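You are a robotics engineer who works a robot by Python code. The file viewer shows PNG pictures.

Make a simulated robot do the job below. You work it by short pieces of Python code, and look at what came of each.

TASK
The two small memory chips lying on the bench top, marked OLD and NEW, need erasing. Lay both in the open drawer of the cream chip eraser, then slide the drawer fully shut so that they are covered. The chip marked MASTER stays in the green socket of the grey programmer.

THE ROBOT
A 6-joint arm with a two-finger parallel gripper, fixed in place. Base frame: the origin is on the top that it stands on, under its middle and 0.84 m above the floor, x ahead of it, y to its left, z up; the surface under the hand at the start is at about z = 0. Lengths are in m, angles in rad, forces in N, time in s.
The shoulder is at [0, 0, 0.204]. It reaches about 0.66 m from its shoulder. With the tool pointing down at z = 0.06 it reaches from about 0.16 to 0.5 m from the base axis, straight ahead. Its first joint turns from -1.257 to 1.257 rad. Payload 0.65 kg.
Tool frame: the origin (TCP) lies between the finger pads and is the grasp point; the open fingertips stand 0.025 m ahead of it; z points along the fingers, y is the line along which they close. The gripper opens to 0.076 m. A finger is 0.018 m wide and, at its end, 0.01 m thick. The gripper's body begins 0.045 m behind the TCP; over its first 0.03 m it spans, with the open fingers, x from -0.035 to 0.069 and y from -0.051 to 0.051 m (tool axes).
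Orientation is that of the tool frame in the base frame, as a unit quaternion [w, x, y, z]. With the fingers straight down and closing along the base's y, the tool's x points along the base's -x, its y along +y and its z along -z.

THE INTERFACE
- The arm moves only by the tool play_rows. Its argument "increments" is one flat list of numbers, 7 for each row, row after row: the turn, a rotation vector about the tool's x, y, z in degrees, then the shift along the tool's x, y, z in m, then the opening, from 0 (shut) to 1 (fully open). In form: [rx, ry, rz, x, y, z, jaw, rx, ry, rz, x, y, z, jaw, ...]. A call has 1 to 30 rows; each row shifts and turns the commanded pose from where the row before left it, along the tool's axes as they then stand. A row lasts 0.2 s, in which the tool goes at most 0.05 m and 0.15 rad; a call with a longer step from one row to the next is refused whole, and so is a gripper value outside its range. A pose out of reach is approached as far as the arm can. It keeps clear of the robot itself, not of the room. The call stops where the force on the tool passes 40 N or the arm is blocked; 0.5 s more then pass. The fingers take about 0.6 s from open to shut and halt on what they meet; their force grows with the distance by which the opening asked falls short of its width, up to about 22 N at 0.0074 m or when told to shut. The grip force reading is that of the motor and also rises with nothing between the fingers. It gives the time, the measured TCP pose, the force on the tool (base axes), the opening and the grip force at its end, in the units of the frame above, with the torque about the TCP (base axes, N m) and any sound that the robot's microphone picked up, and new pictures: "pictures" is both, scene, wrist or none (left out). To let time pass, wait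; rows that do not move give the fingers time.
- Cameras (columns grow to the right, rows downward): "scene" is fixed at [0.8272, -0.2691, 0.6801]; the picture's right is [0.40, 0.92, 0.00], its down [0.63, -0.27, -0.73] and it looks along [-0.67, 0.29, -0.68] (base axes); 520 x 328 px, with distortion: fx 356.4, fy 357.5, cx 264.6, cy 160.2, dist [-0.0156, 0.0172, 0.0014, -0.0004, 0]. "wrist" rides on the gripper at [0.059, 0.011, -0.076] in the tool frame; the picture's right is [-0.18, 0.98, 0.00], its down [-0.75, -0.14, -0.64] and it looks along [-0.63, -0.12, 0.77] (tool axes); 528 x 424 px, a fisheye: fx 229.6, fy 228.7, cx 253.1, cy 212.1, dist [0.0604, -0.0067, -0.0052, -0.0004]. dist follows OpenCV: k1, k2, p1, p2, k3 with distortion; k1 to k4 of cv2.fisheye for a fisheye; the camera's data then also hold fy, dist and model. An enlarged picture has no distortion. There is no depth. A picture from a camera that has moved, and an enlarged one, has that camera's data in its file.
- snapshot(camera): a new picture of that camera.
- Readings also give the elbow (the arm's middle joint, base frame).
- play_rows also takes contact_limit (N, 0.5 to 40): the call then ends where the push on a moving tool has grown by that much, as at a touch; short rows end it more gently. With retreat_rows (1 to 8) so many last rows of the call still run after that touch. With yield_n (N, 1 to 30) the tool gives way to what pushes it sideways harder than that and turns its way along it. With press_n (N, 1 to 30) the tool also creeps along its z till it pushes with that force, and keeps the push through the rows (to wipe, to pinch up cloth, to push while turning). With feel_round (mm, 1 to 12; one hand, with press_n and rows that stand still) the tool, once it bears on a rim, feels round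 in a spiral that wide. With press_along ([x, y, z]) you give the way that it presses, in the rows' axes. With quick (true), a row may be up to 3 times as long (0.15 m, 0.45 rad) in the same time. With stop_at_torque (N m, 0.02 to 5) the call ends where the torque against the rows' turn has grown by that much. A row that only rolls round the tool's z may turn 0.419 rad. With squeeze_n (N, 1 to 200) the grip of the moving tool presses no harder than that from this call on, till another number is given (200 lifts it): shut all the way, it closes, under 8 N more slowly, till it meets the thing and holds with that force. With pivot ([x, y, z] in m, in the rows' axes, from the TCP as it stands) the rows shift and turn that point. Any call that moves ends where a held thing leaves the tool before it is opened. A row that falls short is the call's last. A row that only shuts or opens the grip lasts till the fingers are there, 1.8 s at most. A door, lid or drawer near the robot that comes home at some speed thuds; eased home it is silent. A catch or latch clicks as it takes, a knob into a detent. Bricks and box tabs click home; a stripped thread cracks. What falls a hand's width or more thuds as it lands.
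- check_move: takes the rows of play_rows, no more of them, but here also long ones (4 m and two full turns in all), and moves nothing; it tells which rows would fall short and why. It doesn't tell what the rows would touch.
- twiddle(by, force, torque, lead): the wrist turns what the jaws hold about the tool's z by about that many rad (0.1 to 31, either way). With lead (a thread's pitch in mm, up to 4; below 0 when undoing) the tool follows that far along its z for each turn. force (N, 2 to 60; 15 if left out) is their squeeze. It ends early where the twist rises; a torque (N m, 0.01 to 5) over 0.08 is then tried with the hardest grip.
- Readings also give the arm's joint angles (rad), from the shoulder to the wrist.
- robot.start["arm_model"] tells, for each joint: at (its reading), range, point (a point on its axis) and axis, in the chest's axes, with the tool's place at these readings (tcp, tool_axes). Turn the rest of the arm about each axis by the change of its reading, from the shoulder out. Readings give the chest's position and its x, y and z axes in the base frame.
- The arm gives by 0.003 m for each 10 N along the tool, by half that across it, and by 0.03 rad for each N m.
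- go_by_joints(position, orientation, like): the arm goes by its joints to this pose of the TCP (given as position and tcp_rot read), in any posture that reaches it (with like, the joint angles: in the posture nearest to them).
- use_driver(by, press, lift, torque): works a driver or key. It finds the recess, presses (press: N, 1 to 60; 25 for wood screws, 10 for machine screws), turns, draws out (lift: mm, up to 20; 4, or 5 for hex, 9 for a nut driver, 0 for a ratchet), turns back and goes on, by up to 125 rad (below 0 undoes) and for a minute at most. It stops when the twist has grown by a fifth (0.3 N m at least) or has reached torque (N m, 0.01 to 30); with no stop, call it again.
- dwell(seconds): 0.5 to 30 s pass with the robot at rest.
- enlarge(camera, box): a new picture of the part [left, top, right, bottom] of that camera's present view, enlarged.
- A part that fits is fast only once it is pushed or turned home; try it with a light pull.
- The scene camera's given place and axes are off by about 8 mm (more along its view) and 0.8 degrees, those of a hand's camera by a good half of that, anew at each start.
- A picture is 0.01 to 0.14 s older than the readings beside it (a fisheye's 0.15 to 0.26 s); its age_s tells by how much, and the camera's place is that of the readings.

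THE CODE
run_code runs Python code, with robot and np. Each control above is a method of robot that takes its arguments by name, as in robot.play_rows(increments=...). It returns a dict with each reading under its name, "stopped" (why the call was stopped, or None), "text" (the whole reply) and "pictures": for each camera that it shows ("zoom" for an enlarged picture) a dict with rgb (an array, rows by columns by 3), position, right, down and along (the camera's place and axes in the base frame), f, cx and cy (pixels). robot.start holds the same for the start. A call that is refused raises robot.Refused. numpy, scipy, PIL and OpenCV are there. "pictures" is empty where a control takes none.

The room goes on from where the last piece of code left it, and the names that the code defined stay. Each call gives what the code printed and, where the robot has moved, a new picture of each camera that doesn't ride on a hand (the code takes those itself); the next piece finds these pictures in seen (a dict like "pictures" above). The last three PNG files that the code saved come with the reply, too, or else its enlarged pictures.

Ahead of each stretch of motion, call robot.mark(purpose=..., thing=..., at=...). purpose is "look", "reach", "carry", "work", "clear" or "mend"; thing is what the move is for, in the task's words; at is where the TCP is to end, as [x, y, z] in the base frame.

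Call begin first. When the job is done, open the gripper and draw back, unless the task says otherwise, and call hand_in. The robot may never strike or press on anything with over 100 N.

Request:
begin()

```text
The code runs in /workdir/runs/start0.
time_s: 0.0
position: [0.3193, 0.0192, 0.2586]
tcp_rot: [0.0, 0.0, 1.0, -0.001]
ft_force: [-1.0, 0.1, 0.8]
moment: [0.02, 0.0, -0.04]
width: 0.0759
finger_force: 0.0
joint angles: [-0.059, 0.108, 0.0, 1.466, 0.0, 1.571, 0.059]
elbow: [0.0224, -0.0001, 0.4038]
chest position: [-0.0004, 0.0003, 0.2041]
chest axes: [[1.0, -0.0004, 0.0], [0.0004, 1.0, 0.0], [0.0, 0.0, 1.0]]
at 0 s; pictures: scene
```

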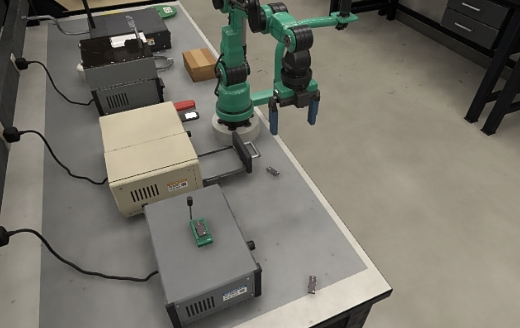

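```python
from PIL import Image
import cv2
print(robot.start.keys())
print(robot.start['text'])
print(robot.start['arm_model'])
def save(p,name,scale=1):
    im=Image.fromarray(np.asarray(p['rgb']).astype(np.uint8))
    if scale!=1: im=im.resize((int(im.width*scale),int(im.height*scale)),Image.LANCZOS)
    im.save(name)
def meta(p): return {k:(v if k!='rgb' else v.shape) for k,v in p.items()}
w0=robot.snapshot(camera='wrist')['pictures']['wrist']; print(meta(w0)); save(w0,'w0.png',2)
s0=robot.snapshot(camera='scene')['pictures']['scene']; print(meta(s0)); save(s0,'s0.png',2)
z0=robot.enlarge(camera='scene',box=[180,110,300,200])['pictures']['zoom']; print(meta(z0)); save(z0,'z0.png')
```

```text
dict_keys(['stopped', 'text', 'time_s', 'position', 'tcp_rot', 'ft_force', 'moment', 'width', 'finger_force', 'joint angles', 'elbow', 'chest position', 'chest axes', 'pictures', 'arm_model'])
time_s: 0.0
position: [0.3193, 0.0192, 0.2586]
tcp_rot: [0.0, 0.0, 1.0, -0.001]
ft_force: [-1.0, 0.1, 0.8]
moment: [0.02, 0.0, -0.04]
width: 0.0759
finger_force: 0.0
joint angles: [-0.059, 0.108, 0.0, 1.466, 0.0, 1.571, 0.059]
elbow: [0.0224, -0.0001, 0.4038]
chest position: [-0.0004, 0.0003, 0.2041]
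chest axes: [[1.0, -0.0004, 0.0], [0.0004, 1.0, 0.0], [0.0, 0.0, 1.0]]
{'at': [-0.05969, 0.10838, 0.0, 1.4666, 0.0, 1.5708, 0.06021], 'range': [[-1.20428, 1.20428], [-0.90757, 1.46608], [0.0, 0.0], [0.48869, 2.9147], [-2.86234, 2.86234], [-2.00713, 2.00713], [-3.00197, 3.00197]], 'point': [[0.0, 0.0, -0.104], [0.0, 0.0, 0.0], [0.0065, 0.0004, 0.0597], [0.0216, 0.0013, 0.1988], [0.2202, 0.0132, 0.2196], [0.32, 0.0191, 0.2196], [0.32, 0.0191, 0.1606]], 'axis': [[0.0, 0.0, -1.0], [0.0, 0.0, 0.0], [0.0, 0.0, 0.0], [0.0, 0.0, 0.0], [0.9982, 0.0597, 0.0], [-0.0597, 0.9982, -0.0001], [0.0, -0.0001, -1.0]], 'slides': [False, False, False, False, False, False, False], 'tcp': [0.32, 0.0191, 0.0536], 'tool_axes': [[-1.0, 0.0005, 0.0], [0.0005, 1.0, -0.0001], [0.0, -0.0001, -1.0]]}
{'position': array([0.2604, 0.0303, 0.334 ]), 'right': array([1.838e-01, 9.829e-01, 4.000e-04]), 'down': array([ 0.7534, -0.1412,  0.6422]), 'along': array([ 0.6313, -0.1177, -0.7665]), 'f': 229.6, 'cx': 253.1, 'cy': 212.1, 'fy': 228.7, 'dist': array([ 0.0604, -0.0067, -0.0052, -0.0004]), 'model': 'fisheye', 'age_s': 0.202, 'rgb': (424, 528, 3)}
{'position': array([ 0.8272, -0.2691,  0.6801]), 'right': array([0.395 , 0.9187, 0.    ]), 'down': array([ 0.6272, -0.2696, -0.7307]), 'along': array([-0.6713,  0.2886, -0.6827]), 'f': 356.4, 'cx': 264.6, 'cy': 160.2, 'fy': 357.5, 'dist': array([-0.0156,  0.0172,  0.0014, -0.0004,  0.    ]), 'model': 'radial', 'age_s': 0.088, 'rgb': (328, 520, 3)}
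{'position': array([ 0.8272, -0.2691,  0.6801]), 'right': array([0.395 , 0.9187, 0.    ]), 'down': array([ 0.6272, -0.2696, -0.7307]), 'along': array([-0.6713,  0.2886, -0.6827]), 'f': 1298.8, 'cx': 349.7, 'cy': 182.8, 'age_s': 0.088, 'rgb': (327, 520, 3)}
at 0 s; pictures: w0.png, s0.png, z0.png
```

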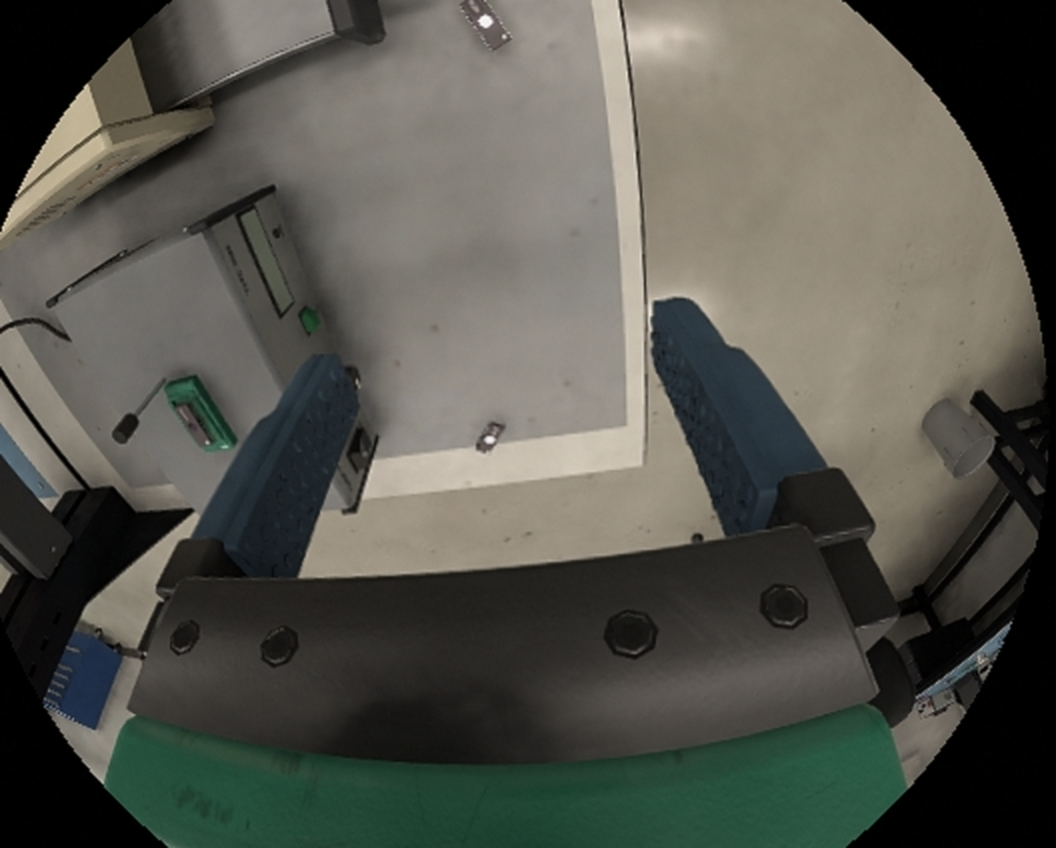

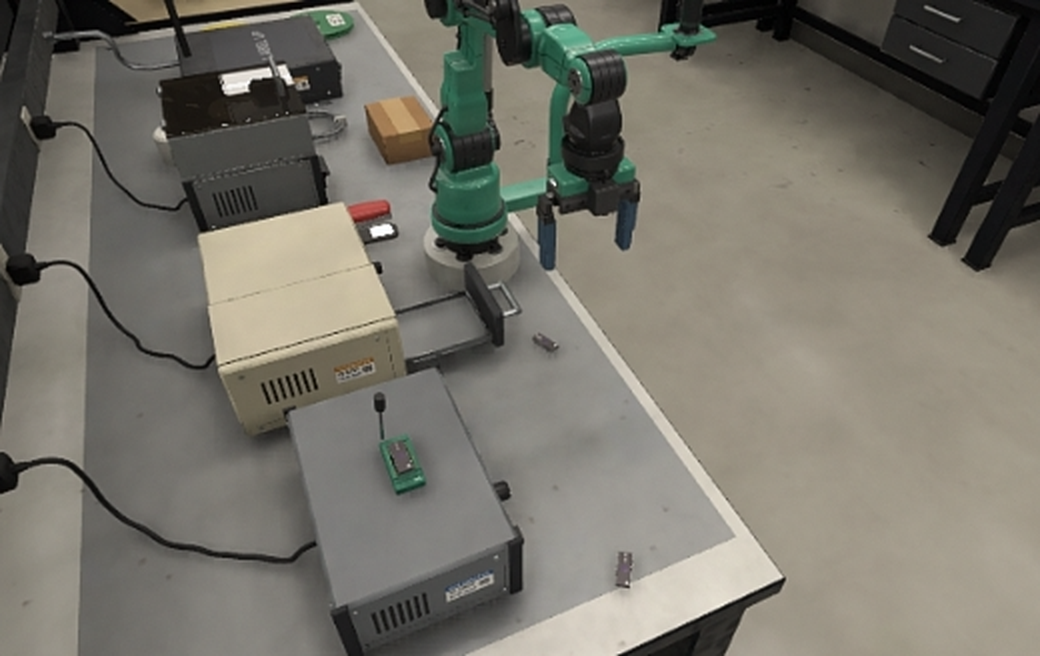

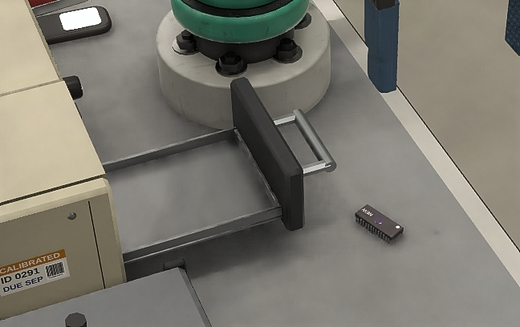

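```python
def zoom(cam,box,name,scale=2):
    p=robot.enlarge(camera=cam,box=box)['pictures']['zoom']; save(p,name,scale); print(name,meta(p)); return p
zA=zoom('scene',[252,158,292,184],'zA.png')
zB=zoom('scene',[292,271,332,297],'zB.png')
zD=zoom('scene',[188,128,274,188],'zD.png')
```

```text
zA.png {'position': array([ 0.8272, -0.2691,  0.6801]), 'right': array([0.395 , 0.9187, 0.    ]), 'down': array([ 0.6272, -0.2696, -0.7307]), 'along': array([-0.6713,  0.2886, -0.6827]), 'f': 4502.3, 'cx': 166.3, 'cy': 28.1, 'age_s': 0.088, 'rgb': (327, 520, 3)}
zB.png {'position': array([ 0.8272, -0.2691,  0.6801]), 'right': array([0.395 , 0.9187, 0.    ]), 'down': array([ 0.6272, -0.2696, -0.7307]), 'along': array([-0.6713,  0.2886, -0.6827]), 'f': 4488.0, 'cx': -337.5, 'cy': -1391.1, 'age_s': 0.088, 'rgb': (327, 520, 3)}
zD.png {'position': array([ 0.8272, -0.2691,  0.6801]), 'right': array([0.395 , 0.9187, 0.    ]), 'down': array([ 0.6272, -0.2696, -0.7307]), 'along': array([-0.6713,  0.2886, -0.6827]), 'f': 1949.1, 'cx': 443.7, 'cy': 175.6, 'age_s': 0.088, 'rgb': (327, 520, 3)}
at 0 s; pictures: zA.png, zB.png, zD.png
```

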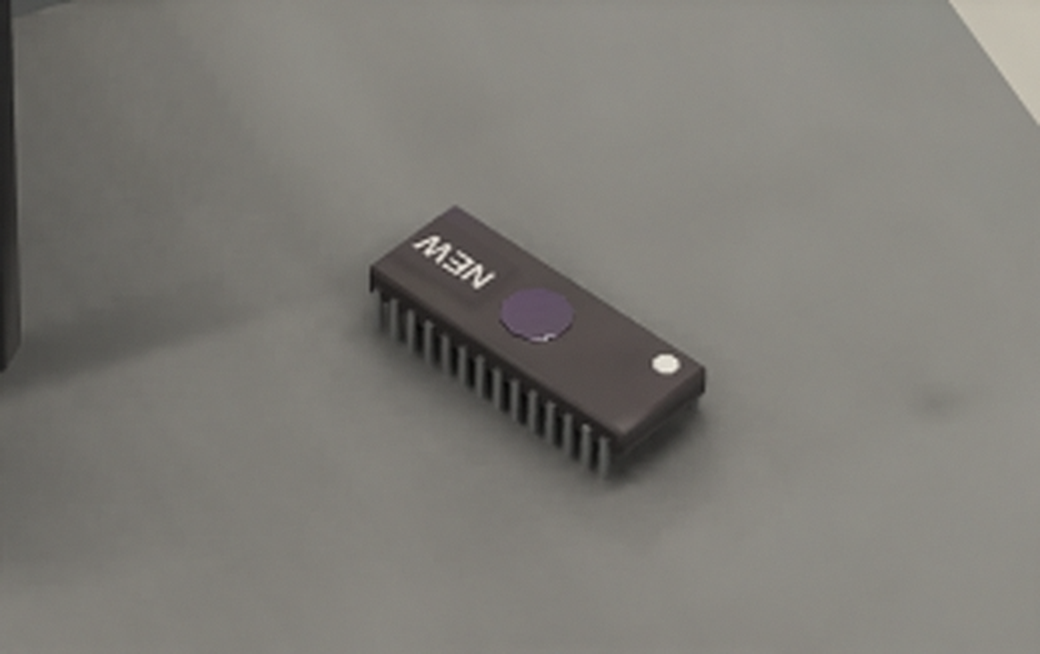

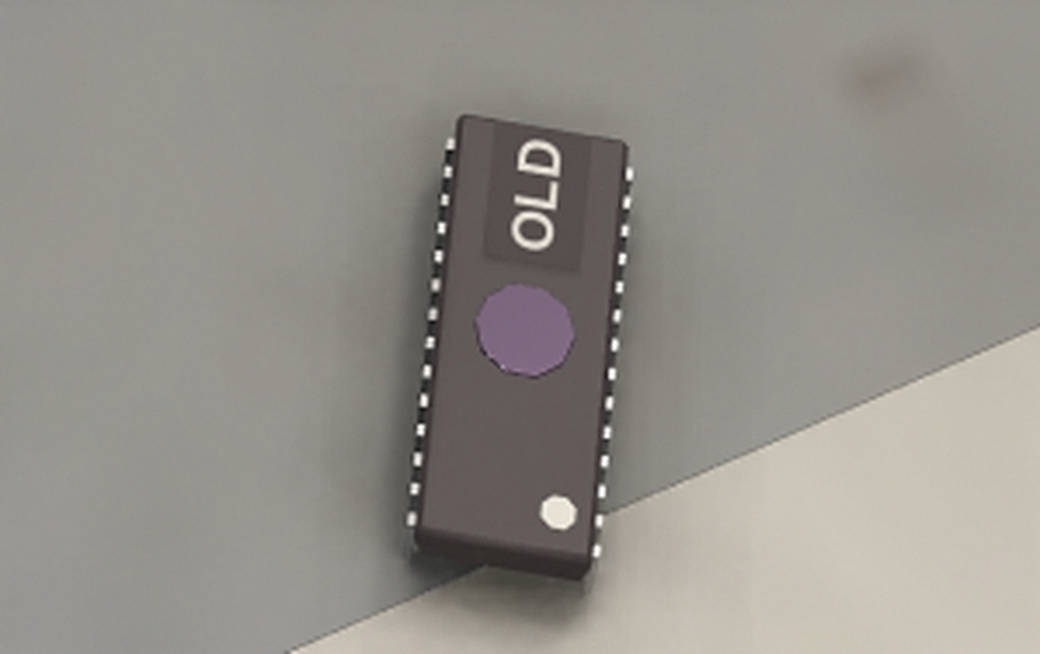

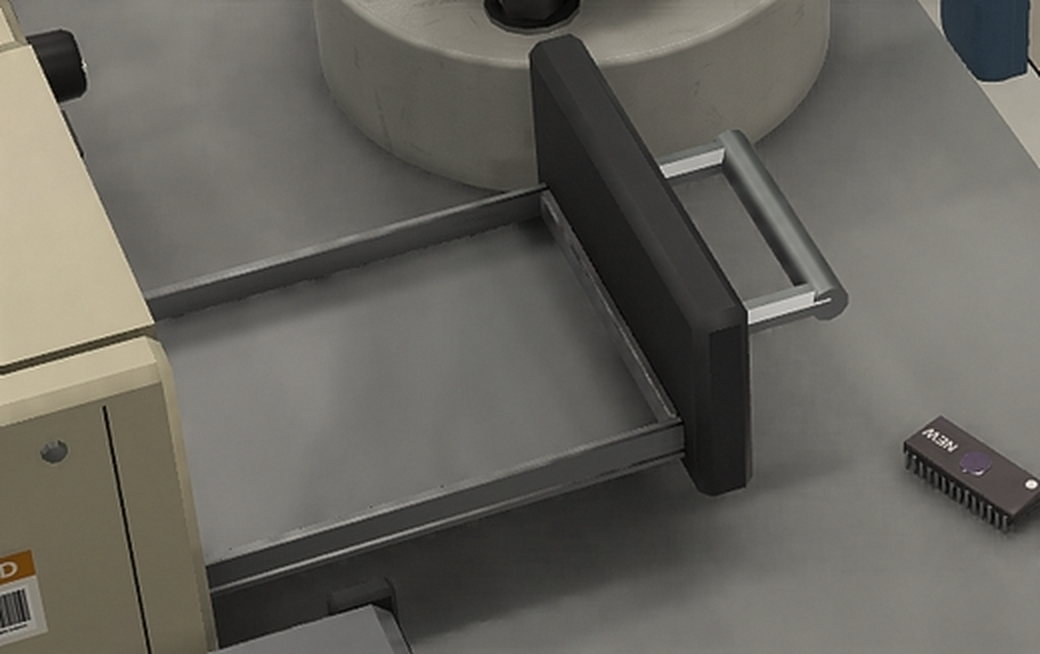

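```python
wA=zoom('wrist',[212,0,272,48],'wA.png')
wB=zoom('wrist',[220,198,270,238],'wB.png')
wD=zoom('wrist',[60,0,210,100],'wD.png')
```

```text
wA.png {'position': array([0.2604, 0.0303, 0.334 ]), 'right': array([1.838e-01, 9.829e-01, 4.000e-04]), 'down': array([ 0.7534, -0.1412,  0.6422]), 'along': array([ 0.6313, -0.1177, -0.7665]), 'f': 1277.4, 'cx': 348.0, 'cy': 1600.9, 'age_s': 0.202, 'rgb': (528, 528, 3)}
wB.png {'position': array([0.2604, 0.0303, 0.334 ]), 'right': array([1.838e-01, 9.829e-01, 4.000e-04]), 'down': array([ 0.7534, -0.1412,  0.6422]), 'along': array([ 0.6313, -0.1177, -0.7665]), 'f': 1969.7, 'cx': 334.1, 'cy': 212.6, 'age_s': 0.202, 'rgb': (528, 528, 3)}
wD.png {'position': array([0.2604, 0.0303, 0.334 ]), 'right': array([1.838e-01, 9.829e-01, 4.000e-04]), 'down': array([ 0.7534, -0.1412,  0.6422]), 'along': array([ 0.6313, -0.1177, -0.7665]), 'f': 272.0, 'cx': 583.1, 'cy': 583.1, 'age_s': 0.202, 'rgb': (528, 528, 3)}
at 0 s; pictures: wA.png, wB.png, wD.png
```

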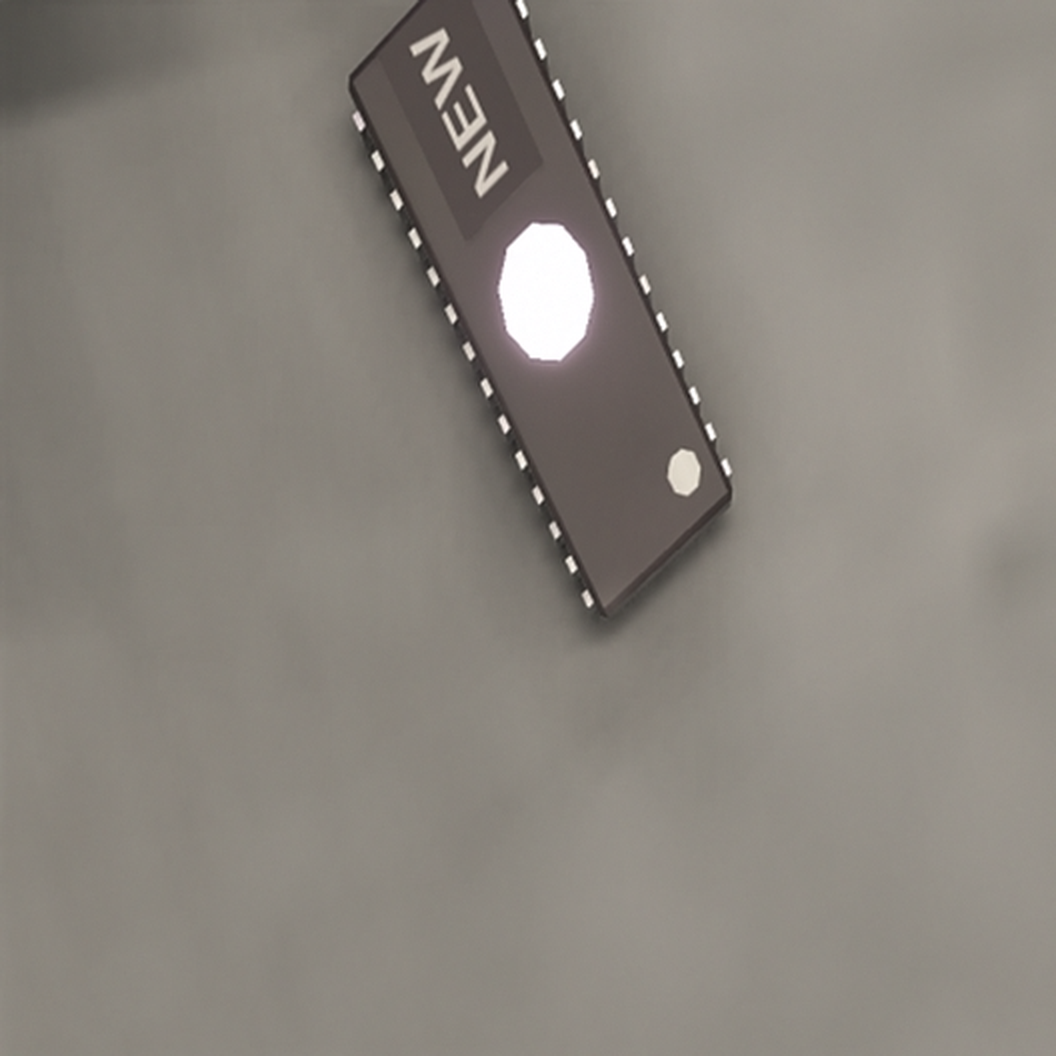

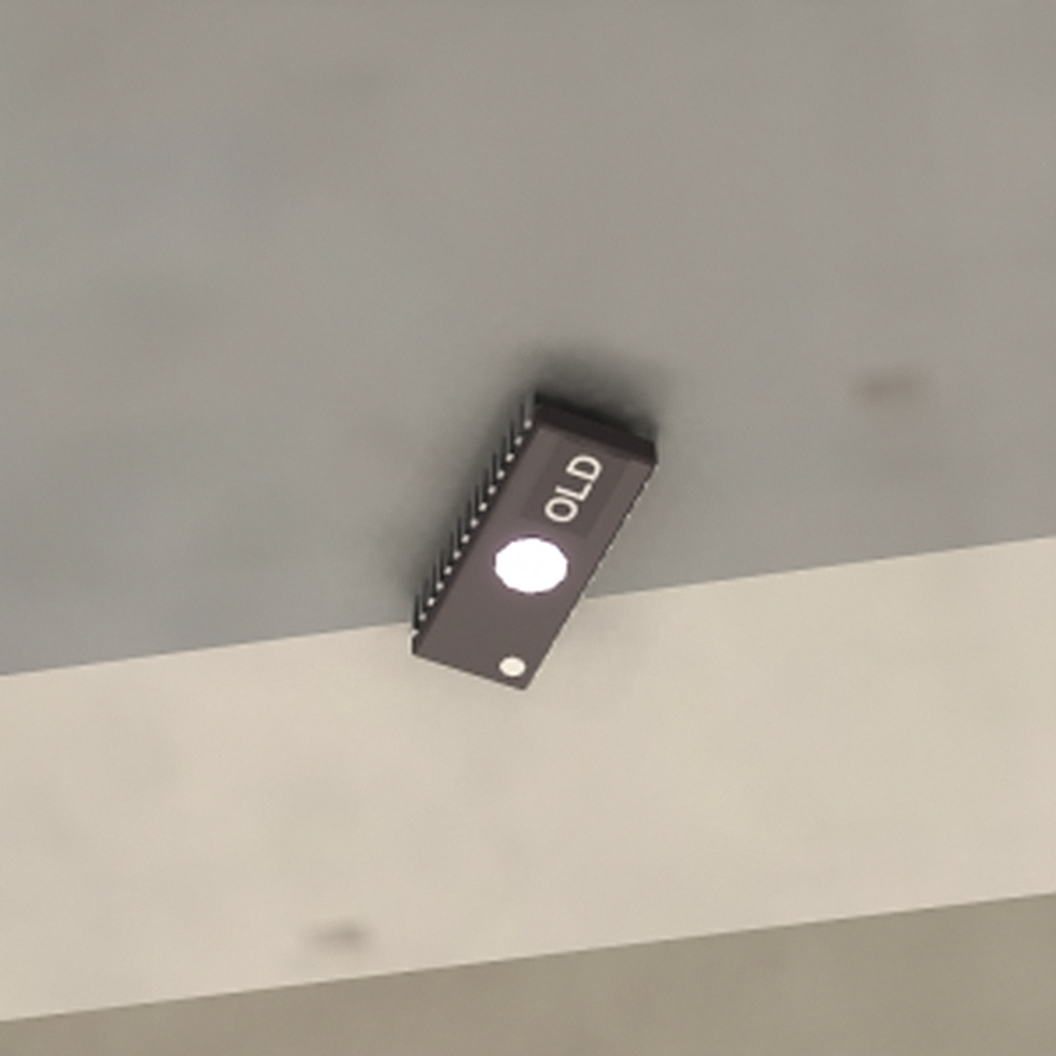

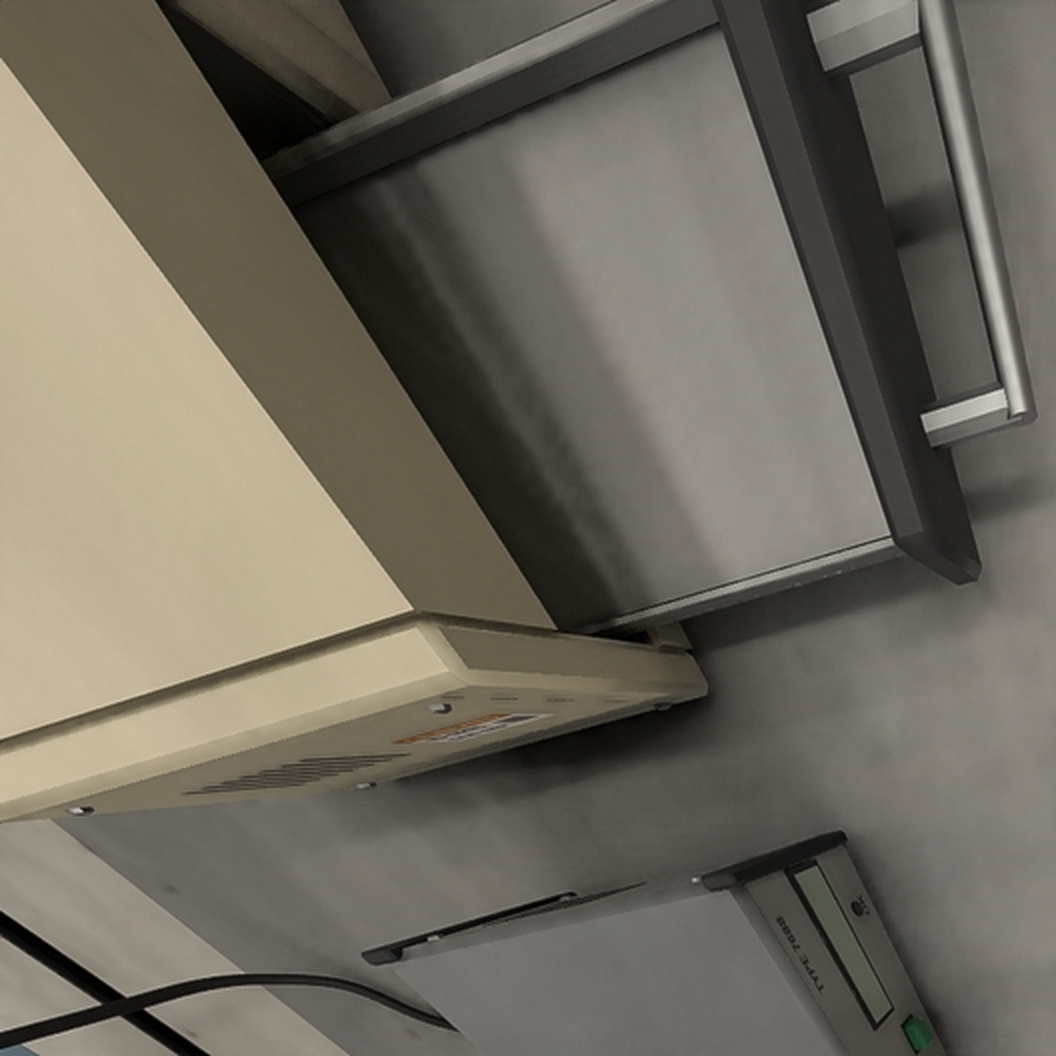

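```python
from scipy.spatial.transform import Rotation as Rot
np.set_printoptions(precision=4,suppress=True,linewidth=150)
def ray(p,U,V,s=2):
    u=(U+.5)/s-.5; v=(V+.5)/s-.5
    K=np.array([[p['f'],0,p['cx']],[0,p.get('fy',p['f']),p['cy']],[0,0,1.]])
    pt=np.array([[[u,v]]],float)
    if p.get('model')=='fisheye': x,y=cv2.fisheye.undistortPoints(pt,K,np.array(p['dist'],float))[0,0]
    elif 'dist' in p: x,y=cv2.undistortPoints(pt,K,np.array(p['dist'],float))[0,0]
    else: x,y=(u-p['cx'])/p['f'],(v-p['cy'])/p['f']
    d=x*np.array(p['right'])+y*np.array(p['down'])+np.array(p['along'])
    return np.array(p['position'],float),d/np.linalg.norm(d)
def onz(r,z): o,d=r; return o+d*(z-o[2])/d[2]
def tri(*rs):
    A=np.zeros((3,3));b=np.zeros(3)
    for o,d in rs:
        M=np.eye(3)-np.outer(d,d);A+=M;b+=M@o
    x=np.linalg.solve(A,b)
    return x,[round(float(np.linalg.norm(np.cross(x-o,d))),4) for o,d in rs]
def proj(p,X,s=2):
    X=np.atleast_2d(X)-p['position']
    c=np.stack([X@p['right'],X@p['down'],X@p['along']],1)
    K=np.array([[p['f'],0,p['cx']],[0,p.get('fy',p['f']),p['cy']],[0,0,1.]])
    if p.get('model')=='fisheye': uv=cv2.fisheye.projectPoints(c[None],np.zeros(3),np.zeros(3),K,np.array(p['dist'],float))[0].reshape(-1,2)
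    elif 'dist' in p: uv=cv2.projectPoints(c,np.zeros(3),np.zeros(3),K,np.array(p['dist'],float))[0].reshape(-1,2)
    else: uv=c[:,:2]/c[:,2:]*p['f']+[p['cx'],p['cy']]
    return (uv+.5)*s-.5
pairs={'NEW win':((zA,537,314),(wA,546,291)),'NEW dot':((zA,666,363),(wA,684,472)),
'NEW c1':((zA,371,265),(wA,350,80)),'NEW c2':((zA,620,438),(wA,604,612)),'NEW c3':((zA,705,371),(wA,731,490)),
'OLD win':((zB,525,330),(wB,531,565)),'OLD dot':((zB,558,512),(wB,512,666)),
'OLD c1':((zB,460,115),(wB,538,425)),'OLD c2':((zB,628,142),(wB,657,462)),'OLD c3':((zB,592,560),(wB,525,689)),'OLD c4':((zB,417,530),(wB,413,651)),
'spot':((zB,885,75),(wB,888,386)),
'handle end+x':((zD,832,303),(wD,1022,418)),
'front top corner in':((zD,695,330),(wD,893,540)),
'front bot corner':((zD,748,485),(wD,978,578)),
'eraser top':((zD,155,322),(wD,413,610)),
'screw':((zD,54,451),(wD,441,708)),
}
for k,(a,b) in pairs.items():
    print(k,*tri(ray(*a),ray(*b)),'|',onz(ray(*a),0.009),onz(ray(*b),0.009))
```

```text
NEW win [0.206  0.0247 0.0001] [0.0027, 0.0027] | [0.2125 0.0187 0.009 ] [0.2088 0.0271 0.009 ]
NEW dot [0.2189 0.0342 0.001 ] [0.003, 0.003] | [0.2246 0.0281 0.009 ] [0.2213 0.0367 0.009 ]
NEW c1 [ 0.1912  0.0113 -0.0008] [0.0024, 0.0024] | [0.1988 0.0055 0.009 ] [0.1945 0.0139 0.009 ]
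NEW c2 [ 0.2262  0.0254 -0.0001] [0.0029, 0.0029] | [0.2327 0.0191 0.009 ] [0.2285 0.028  0.009 ]
NEW c3 [ 0.2207  0.0381 -0.0001] [0.003, 0.003] | [0.2273 0.0314 0.009 ] [0.2231 0.0405 0.009 ]
OLD win [ 0.5415 -0.0398  0.0117] [0.0023, 0.0023] | [ 0.5396 -0.0412  0.009 ] [ 0.5451 -0.0383  0.009 ]
OLD dot [ 0.556  -0.045   0.0118] [0.0023, 0.0023] | [ 0.5541 -0.0462  0.009 ] [ 0.5598 -0.0436  0.009 ]
OLD c1 [ 0.5227 -0.0352  0.0108] [0.0025, 0.0025] | [ 0.5211 -0.037   0.009 ] [ 0.5254 -0.0334  0.009 ]
OLD c2 [ 0.5301 -0.0238  0.0108] [0.0025, 0.0025] | [ 0.5286 -0.0256  0.009 ] [ 0.5329 -0.0218  0.009 ]
OLD c3 [ 0.5603 -0.0443  0.0113] [0.0022, 0.0022] | [ 0.5586 -0.0457  0.009 ] [ 0.5636 -0.0429  0.009 ]
OLD c4 [ 0.5526 -0.0556  0.0109] [0.0022, 0.0022] | [ 0.551  -0.0571  0.009 ] [ 0.5554 -0.0541  0.009 ]
spot [0.53   0.0015 0.0036] [0.0027, 0.0027] | [ 0.5317 -0.0034  0.009 ] [0.527  0.0044 0.009 ]
handle end+x [ 0.1789 -0.0037  0.0412] [0.0015, 0.0015] | [0.1449 0.0087 0.009 ] [ 0.1709 -0.0061  0.009 ]
front top corner in [ 0.2025 -0.0488  0.0693] [0.0002, 0.0002] | [ 0.1406 -0.0272  0.009 ] [ 0.1894 -0.0667  0.009 ]
front bot corner [ 0.2058 -0.0372  0.0167] [0.0013, 0.0013] | [ 0.1975 -0.0354  0.009 ] [ 0.2053 -0.0377  0.009 ]
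eraser top [ 0.2015 -0.1716  0.1171] [0.0014, 0.0014] | [ 0.0835 -0.1522  0.009 ] [ 0.1704 -0.2743  0.009 ]
screw [ 0.2173 -0.1995  0.1033] [0.0011, 0.0011] | [ 0.1193 -0.1876  0.009 ] [ 0.1985 -0.295   0.009 ]
at 0 s; pictures: none, as the robot has not moved
```

```python
zH=zoom('scene',[190,0,400,140],'zH.png')
zH2=zoom('scene',[235,60,345,140],'zH2.png')
zE=zoom('scene',[90,90,290,230],'zE.png')
```

```text
zH.png {'position': array([ 0.8272, -0.2691,  0.6801]), 'right': array([0.395 , 0.9187, 0.    ]), 'down': array([ 0.6272, -0.2696, -0.7307]), 'along': array([-0.6713,  0.2886, -0.6827]), 'f': 830.4, 'cx': 188.5, 'cy': 374.2, 'age_s': 0.088, 'rgb': (327, 520, 3)}
zH2.png {'position': array([ 0.8272, -0.2691,  0.6801]), 'right': array([0.395 , 0.9187, 0.    ]), 'down': array([ 0.6272, -0.2696, -0.7307]), 'along': array([-0.6713,  0.2886, -0.6827]), 'f': 1457.3, 'cx': 155.6, 'cy': 409.6, 'age_s': 0.088, 'rgb': (327, 520, 3)}
zE.png {'position': array([ 0.8272, -0.2691,  0.6801]), 'right': array([0.395 , 0.9187, 0.    ]), 'down': array([ 0.6272, -0.2696, -0.7307]), 'along': array([-0.6713,  0.2886, -0.6827]), 'f': 833.8, 'cx': 435.0, 'cy': 164.6, 'age_s': 0.088, 'rgb': (327, 520, 3)}
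at 0 s; pictures: zH.png, zH2.png, zE.png
```

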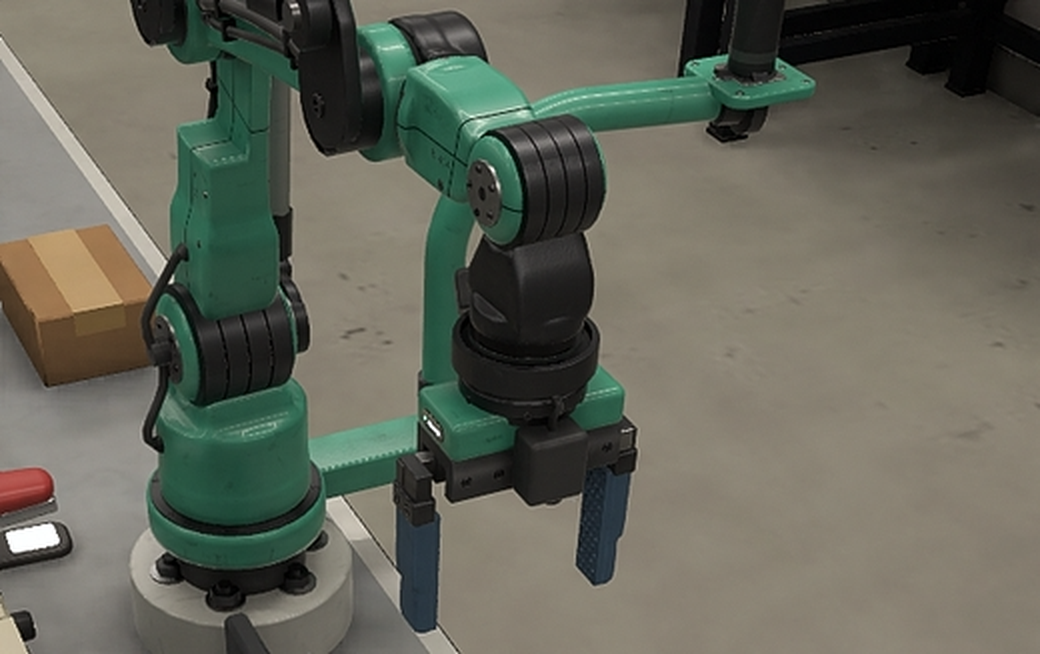

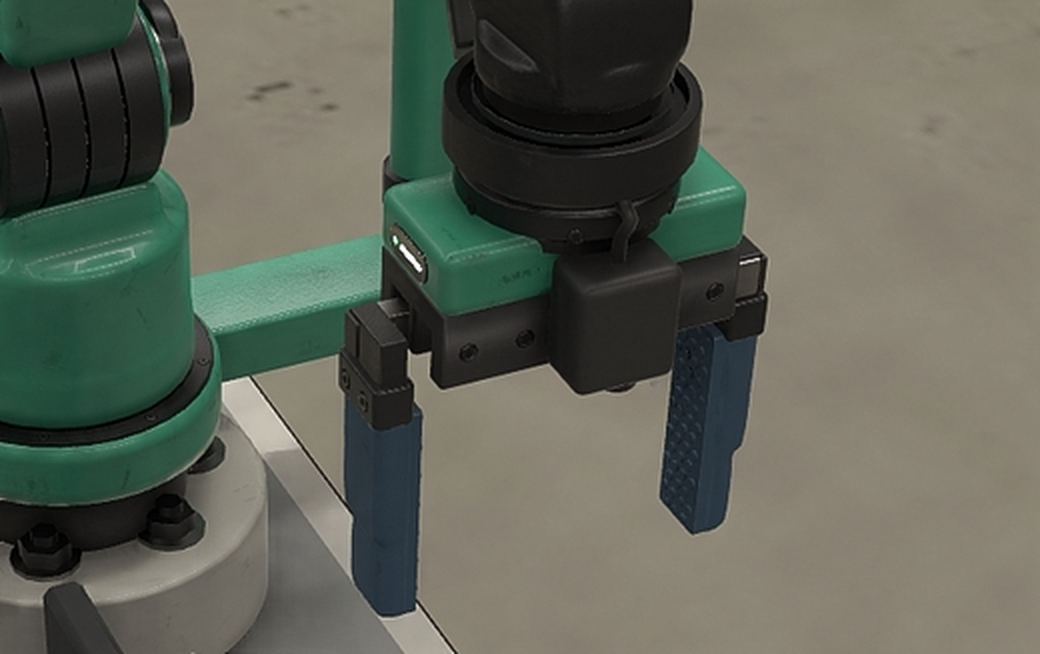

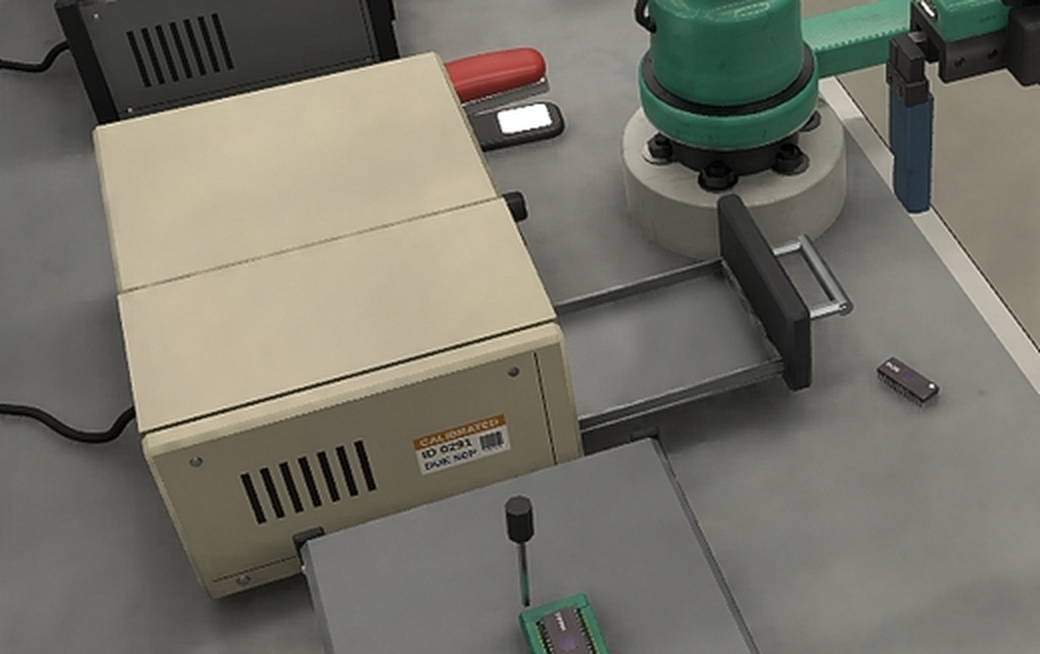

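```python
from scipy.spatial.transform import Slerp
R0=Rot.from_matrix(np.diag([-1.,1,-1]))
def ori(yaw,tilt=0):  # tilt>0: fingers point outward along yaw direction
    return Rot.from_euler('z',yaw,degrees=True)*Rot.from_euler('y',-tilt,degrees=True)*R0
def pose(r):
    q=r['tcp_rot']; return np.array(r['position'],float),Rot.from_quat([q[1],q[2],q[3],q[0]])
def rows_from(p,R,seq):
    out=[]
    for p2,R2,j in seq:
        out+=list(np.degrees((R.inv()*R2).as_rotvec()))+list(R.inv().apply(np.array(p2)-p))+[float(j)]
        p,R=np.array(p2,float),R2
    return [float(x) for x in out]
last=robot.start
p,R=pose(last)
def tcp_for(tip,R): return np.array(tip)-R.apply([0,0,0.025])
seq=[([0.209,0.026,0.09],ori(22),.5),([0.209,0.026,0.027],ori(22),.5),([0.209,0.026,0.12],ori(22),.5),
([0.13,-0.105,0.12],ori(-90),.5),([0.13,-0.105,0.05],ori(-90),.5),([0.13,-0.105,0.12],ori(-90),.5),
(tcp_for([0.52,-0.03,0.06],ori(-34,22)),ori(-34,22),.5),(tcp_for([0.545,-0.041,0.005],ori(-34,22)),ori(-34,22),.5),
(tcp_for([0.52,-0.03,0.08],ori(-34,22)),ori(-34,22),.5),
(tcp_for([0.17,-0.105,0.08],ori(-90,22)),ori(-90,22),.5),(tcp_for([0.17,-0.105,0.028],ori(-90,22)),ori(-90,22),.5),
(tcp_for([0.17,-0.105,0.09],ori(-90,22)),ori(-90,22),.5),
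([0.165,0.02,0.115],ori(-90),0),([0.165,0.02,0.058],ori(-90),0),([0.165,-0.115,0.058],ori(-90),0)]
print(robot.check_move(increments=rows_from(p,R,seq))['text'])
```

```text
would fall short: row 2 (row 2: joint 3 at its end (1 is at the shoulder); short by 0.006 m and 0.0 rad; another posture of the arm reaches the last pose)
at 0 s; pictures: scene
```

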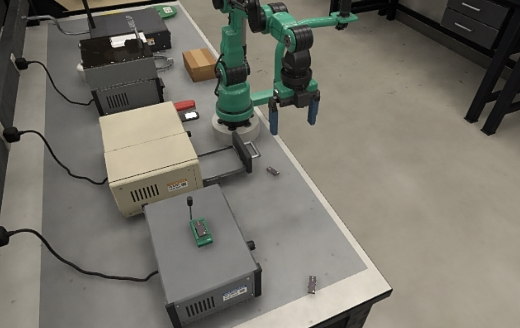

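```python
def chk(seq,r=None):
    p,R=pose(r or last)
    return robot.check_move(increments=rows_from(p,R,seq))['text']
for n in range(1,len(seq)+1): print(n,chk(seq[:n]))
print(chk([([0.209,0.026,z],ori(22),.5) for z in np.linspace(0.09,0.02,15)]))
for t in (-10,-5,5,10): print(t,chk([(tcp_for([0.209,0.026,z-0.025],ori(22,t)),ori(22,t),.5) for z in np.linspace(0.09,0.02,15)]))
```

```text
1 every row is in reach
2 would fall short: row 2 (row 2: joint 3 at its end (1 is at the shoulder); short by 0.006 m and 0.0 rad; no clear posture reaches the last pose from here; it does with the tool turned by [-0.244, 0.105, 0.0] rad about the base axes)
3 would fall short: row 2 (row 2: joint 3 at its end (1 is at the shoulder); short by 0.006 m and 0.0 rad; another posture of the arm reaches the last pose)
4 would fall short: row 2 (row 2: joint 3 at its end (1 is at the shoulder); short by 0.006 m and 0.0 rad; another posture of the arm reaches the last pose)
5 would fall short: row 2 (row 2: joint 3 at its end (1 is at the shoulder); short by 0.006 m and 0.0 rad; another posture of the arm reaches the last pose)
6 would fall short: row 2 (row 2: joint 3 at its end (1 is at the shoulder); short by 0.006 m and 0.0 rad; another posture of the arm reaches the last pose)
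7 would fall short: row 2 (row 2: joint 3 at its end (1 is at the shoulder); short by 0.006 m and 0.0 rad; another posture of the arm reaches the last pose)
8 would fall short: row 2 (row 2: joint 3 at its end (1 is at the shoulder); short by 0.006 m and 0.0 rad; another posture of the arm reaches the last pose)
9 would fall short: row 2 (row 2: joint 3 at its end (1 is at the shoulder); short by 0.006 m and 0.0 rad; another posture of the arm reaches the last pose)
10 would fall short: row 2 (row 2: joint 3 at its end (1 is at the shoulder); short by 0.006 m and 0.0 rad; another posture of the arm reaches the last pose)
11 would fall short: row 2 (row 2: joint 3 at its end (1 is at the shoulder); short by 0.006 m and 0.0 rad; no clear posture reaches the last pose from here; it does with the tool turned by [0.0, 0.244, -0.105] rad about the base axes)
12 would fall short: row 2 (row 2: joint 3 at its end (1 is at the shoulder); short by 0.006 m and 0.0 rad; another posture of the arm reaches the last pose)
13 would fall short: row 2 (row 2: joint 3 at its end (1 is at the shoulder); short by 0.006 m and 0.0 rad; another posture of the arm reaches the last pose)
14 would fall short: row 2 (row 2: joint 3 at its end (1 is at the shoulder); short by 0.006 m and 0.0 rad; another posture of the arm reaches the last pose)
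15 would fall short: row 2 (row 2: joint 3 at its end (1 is at the shoulder); short by 0.006 m and 0.0 rad; another posture of the arm reaches the last pose)
would fall short: row 14, 15 (row 14: joint 3 at its end (1 is at the shoulder); short by 0.008 m and 0.0 rad; no clear posture reaches the last pose from here; it does with the tool turned by [-0.105, 0.244, 0.0] rad about the base axes)
-10 every row is in reach
-5 would fall short: row 15 (row 15: joint 3 at its end (1 is at the shoulder); short by 0.007 m and 0.0 rad; no clear posture reaches the last pose from here; it does with the tool turned by [-0.105, 0.244, 0.0] rad about the base axes)
5 would fall short: row 12, 13, 14, 15 (row 12: joint 3 at its end (1 is at the shoulder); short by 0.003 m and 0.0 rad; no clear posture reaches the last pose from here; it does with the tool turned by [-0.192, 0.489, 0.0] rad about the base axes)
10 would fall short: row 11, 12, 13, 14, 15 (row 11: joint 3 at its end (1 is at the shoulder); short by 0.004 m and 0.0 rad; no clear posture reaches the last pose from here; it does with the tool turned by [-0.192, 0.489, 0.0] rad about the base axes)
at 0 s; pictures: scene
```

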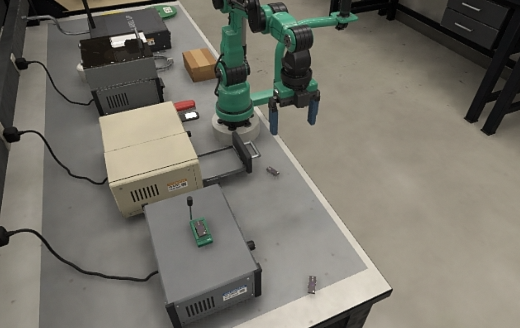

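```python
def W(tip,yaw,tilt,j=.5): 
    R=ori(yaw,tilt); return (tcp_for(tip,R),R,j)
for t in (-10,-12,-15):
    print('pick',t,chk([W([0.209,0.026,z],22,t) for z in np.linspace(0.06,-0.008,6)]))
    for x in (0.125,0.165):
        print(' place',x,chk([W([0.209,0.026,0.1],22,t)]+[W([x,-0.10,z],-90,t) for z in np.linspace(0.1,0.02,9)]))
for t in (16,18,20,22,25):
    print('OLD',t,chk([W([0.545,-0.041,z],-34,t) for z in np.linspace(0.06,0.0,4)]))
    for x,yaw in ((0.165,-90),(0.125,-90),(0.165,-100),(0.15,-180)):
        print(' place',x,yaw,chk([W([0.3,-0.04,0.12],-60,t)]+[W([x,-0.105,z],yaw,t) for z in np.linspace(0.1,0.02,9)])[:130])
```

```text
pick -10 would fall short: row 6 (row 6: joint 3 at its end (1 is at the shoulder); short by 0.005 m and 0.0 rad; no clear posture reaches the last pose from here; it does with the tool turned by [-0.244, 0.105, 0.035] rad about the base axes)
 place 0.125 every row is in reach
 place 0.165 every row is in reach
pick -12 every row is in reach
 place 0.125 every row is in reach
 place 0.165 every row is in reach
pick -15 every row is in reach
 place 0.125 every row is in reach
 place 0.165 every row is in reach
OLD 16 would fall short: row 1, 2, 3, 4 (row 1: joint 2 at its end (1 is at the shoulder); short by 0.007 m and 0.017 rad; no clear posture reaches the last pose from here; it does with the tool turned by [0.052, -0.262, 0.052] rad about the base axes)
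 place 0.165 -90 would fall short: row 10 (row 10: joint 3 at its end (1 is at the shoulder); short by 0.005 m and 0.0 rad; no clear posture reache
 place 0.125 -90 would fall short: row 5, 6, 7, 8, 9, 10 (row 5: the arm would meet the robot's body; short by 0.008 m and 0.0 rad; no clear postur
 place 0.165 -100 would fall short: row 10 (row 10: joint 3 at its end (1 is at the shoulder); short by 0.003 m and 0.0 rad; no clear posture reache
 place 0.15 -180 every row is in reach
OLD 18 every row is in reach
 place 0.165 -90 would fall short: row 10 (row 10: joint 3 at its end (1 is at the shoulder); short by 0.007 m and 0.0 rad; no clear posture reache
 place 0.125 -90 would fall short: row 5, 6, 7, 8, 9, 10 (row 5: the arm would meet the robot's body; short by 0.011 m and 0.0 rad; no clear postur
 place 0.165 -100 would fall short: row 10 (row 10: joint 3 at its end (1 is at the shoulder); short by 0.005 m and 0.0 rad; no clear posture reache
 place 0.15 -180 every row is in reach
OLD 20 every row is in reach
 place 0.165 -90 would fall short: row 10 (row 10: joint 3 at its end (1 is at the shoulder); short by 0.009 m and 0.0 rad; no clear posture reache
 place 0.125 -90 would fall short: row 2, 4, 5, 6, 7, 8, 9, 10 (row 2: joint 2 at its end (1 is at the shoulder); short by 0.005 m and 0.017 rad; n
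 place 0.165 -100 would fall short: row 10 (row 10: joint 3 at its end (1 is at the shoulder); short by 0.007 m and 0.0 rad; no clear posture reache
 place 0.15 -180 every row is in reach
OLD 22 every row is in reach
 place 0.165 -90 would fall short: row 10 (row 10: joint 3 at its end (1 is at the shoulder); short by 0.012 m and 0.0 rad; no clear posture reache
 place 0.125 -90 would fall short: row 2, 4, 5, 6, 7, 8, 9, 10 (row 2: joint 2 at its end (1 is at the shoulder); short by 0.007 m and 0.017 rad; n
 place 0.165 -100 would fall short: row 10 (row 10: joint 3 at its end (1 is at the shoulder); short by 0.01 m and 0.0 rad; no clear posture reaches
 place 0.15 -180 every row is in reach
OLD 25 every row is in reach
 place 0.165 -90 would fall short: row 9, 10 (row 9: joint 3 at its end (1 is at the shoulder); short by 0.006 m and 0.0 rad; no clear posture reac
 place 0.125 -90 would fall short: row 2, 3, 4, 5, 6, 7, 8, 9, 10 (row 2: joint 2 at its end (1 is at the shoulder); short by 0.008 m and 0.017 rad
 place 0.165 -100 would fall short: row 9, 10 (row 9: joint 3 at its end (1 is at the shoulder); short by 0.004 m and 0.0 rad; no clear posture reac
 place 0.15 -180 every row is in reach
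at 0 s; pictures: scene
```

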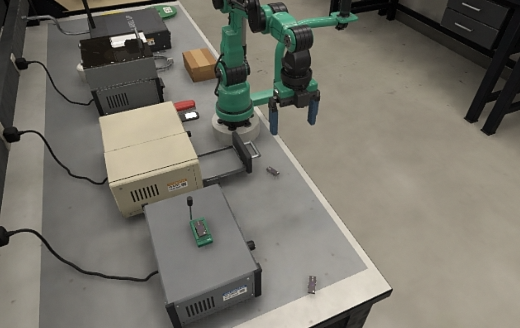

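```python
from scipy.interpolate import BSpline
def ease(t): return t*t*(3-2*t)
def tip_of(p,R): return p+R.apply([0,0,0.025])
def bez(P,s):
    P=[np.array(x,float) for x in P]
    k=min(3,len(P)-1); n=len(P)
    kn=np.r_[[0]*k,np.linspace(0,1,n-k+1),[1]*k]
    return BSpline(kn,np.array(P),k)(s)
def path(ctrl,n):
    # ctrl rows: tip x,y,z,yaw,tilt,jaw ; B-spline through the first and last
    return [W(c[:3],c[3],c[4],float(np.clip(c[5],0,1))) for c in bez(ctrl,ease(np.arange(1,n+1)/n))]
def stats(seq):
    a=np.array(rows_from(*pose(last),seq)).reshape(-1,7)
    return 'max turn %.3f rad, max step %.3f'%(np.radians(np.linalg.norm(a[:,:3],axis=1)).max(),np.linalg.norm(a[:,3:6],axis=1).max())
def play(seq,**kw):
    global last
    last=robot.play_rows(increments=rows_from(*pose(last),seq),**kw)
    p,R=pose(last)
    print(last['text']); print('tip',tip_of(p,R),'err',p-seq[-1][0],np.degrees((R*seq[-1][1].inv()).as_rotvec()))
    return last
gN=np.array([0.209,0.0265,0.004]); RN=ori(22,-12)
hov=gN-RN.apply([0,0,0.045])
t0=tip_of(*pose(last))
seq=path([[*t0,0,0,1],[*(hov-RN.apply([0,0,0.07])),18,-10,.55],[*hov,22,-12,.45]],10)
print(stats(seq),chk(seq))
robot.mark(purpose='reach',thing='chip marked NEW',at=[float(x) for x in tcp_for(gN,RN)])
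play(seq)
w1=robot.snapshot(camera='wrist')['pictures']['wrist']; save(w1,'w1.png',2); print(meta(w1))
```

```text
max turn 0.076 rad, max step 0.033 every row is in reach
time_s: 2.4
position: [0.2236, 0.0324, 0.0707]
tcp_rot: [-0.101, -0.187, 0.977, -0.017]
ft_force: [0.9, -0.9, 0.7]
moment: [0.02, -0.02, 0.01]
width: 0.0361
finger_force: 0.1
joint angles: [-0.169, 0.23, 0.0, 2.545, -0.038, 1.773, -0.213]
elbow: [0.0437, 0.0073, 0.4001]
joints allow a turn about the tool's z of: [3.142, -2.793]
chest position: [-0.0004, 0.0003, 0.2041]
chest axes: [[1.0, 0.0, 0.0], [0.0, 1.0, 0.0], [0.0, 0.0, 1.0]]
tip [0.2188 0.0306 0.0462] err [ 0.0011  0.0004 -0.0018] [ 0.3336 -0.131  -0.3564]
{'position': array([0.1789, 0.0253, 0.1586]), 'right': array([-0.1953,  0.9802, -0.033 ]), 'down': array([0.8598, 0.1873, 0.475 ]), 'along': array([ 0.4718,  0.0645, -0.8794]), 'f': 229.6, 'cx': 253.1, 'cy': 212.1, 'fy': 228.7, 'dist': array([ 0.0604, -0.0067, -0.0052, -0.0004]), 'model': 'fisheye', 'age_s': 0.196, 'rgb': (424, 528, 3)}
at 2 s; pictures: scene, w1.png
```

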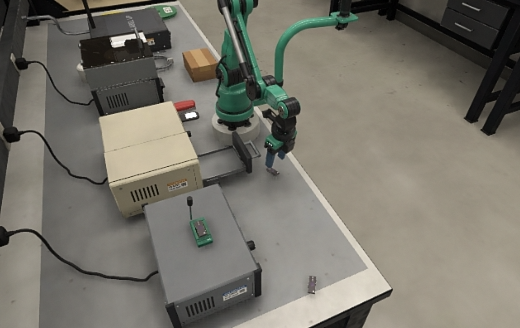

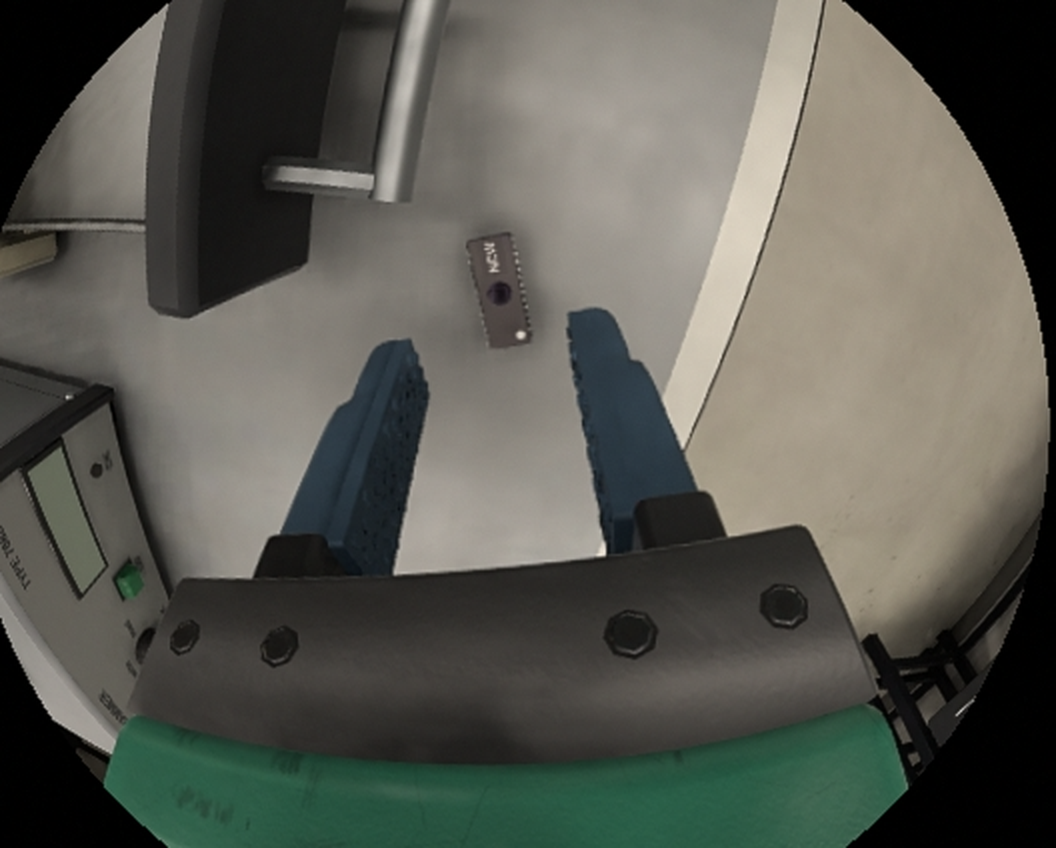

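```python
r1=last
w1A=zoom('wrist',[180,100,320,220],'w1A.png')
w1D=zoom('wrist',[60,0,240,170],'w1D.png')
z1=zoom('scene',[240,135,310,185],'z1.png')
p,R=pose(last)
for sy in (-1,1):
  for sx in (1,-1):
    X=p+R.apply([sx*0.009,sy*last['width']/2,0.025]); print(sx,sy,proj(w1A,X),proj(z1,X))
p,R=pose(robot.start)
for sy in (-1,1):
  for sx in (1,-1):
    X=p+R.apply([sx*0.009,sy*0.038,0.025]); print(sx,sy,proj(w0,X),proj(zH2,X))
```

```text
w1A.png {'position': array([0.1789, 0.0253, 0.1586]), 'right': array([-0.1953,  0.9802, -0.033 ]), 'down': array([0.8598, 0.1873, 0.475 ]), 'along': array([ 0.4718,  0.0645, -0.8794]), 'f': 785.3, 'cx': 276.0, 'cy': 462.6, 'age_s': 0.196, 'rgb': (528, 528, 3)}
w1D.png {'position': array([0.1789, 0.0253, 0.1586]), 'right': array([-0.1953,  0.9802, -0.033 ]), 'down': array([0.8598, 0.1873, 0.475 ]), 'along': array([ 0.4718,  0.0645, -0.8794]), 'f': 253.0, 'cx': 542.5, 'cy': 542.5, 'age_s': 0.196, 'rgb': (528, 528, 3)}
z1.png {'position': array([ 0.8272, -0.2691,  0.6801]), 'right': array([0.395 , 0.9187, 0.    ]), 'down': array([ 0.6272, -0.2696, -0.7307]), 'along': array([-0.6713,  0.2886, -0.6827]), 'f': 2337.0, 'cx': 191.5, 'cy': 165.0, 'age_s': 0.081, 'rgb': (327, 520, 3)}
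1 -1 [[301.8266 619.8239]] [[464.8361 350.5647]]
-1 -1 [[365.7934 816.6949]] [[529.0316 407.8774]]
1 1 [[797.9311 535.5048]] [[590.3342 263.0855]]
-1 1 [[817.7367 747.166 ]] [[654.1452 318.6428]]
1 -1 [[355.0901 348.0188]] [[415.2793 556.1543]]
-1 -1 [[378.4016 402.1397]] [[446.1462 597.9015]]
1 1 [[653.8545 297.929 ]] [[684.9982 484.3242]]
-1 1 [[654.2809 359.733 ]] [[719.3788 523.6353]]
at 2 s; pictures: w1A.png, w1D.png, z1.png
```

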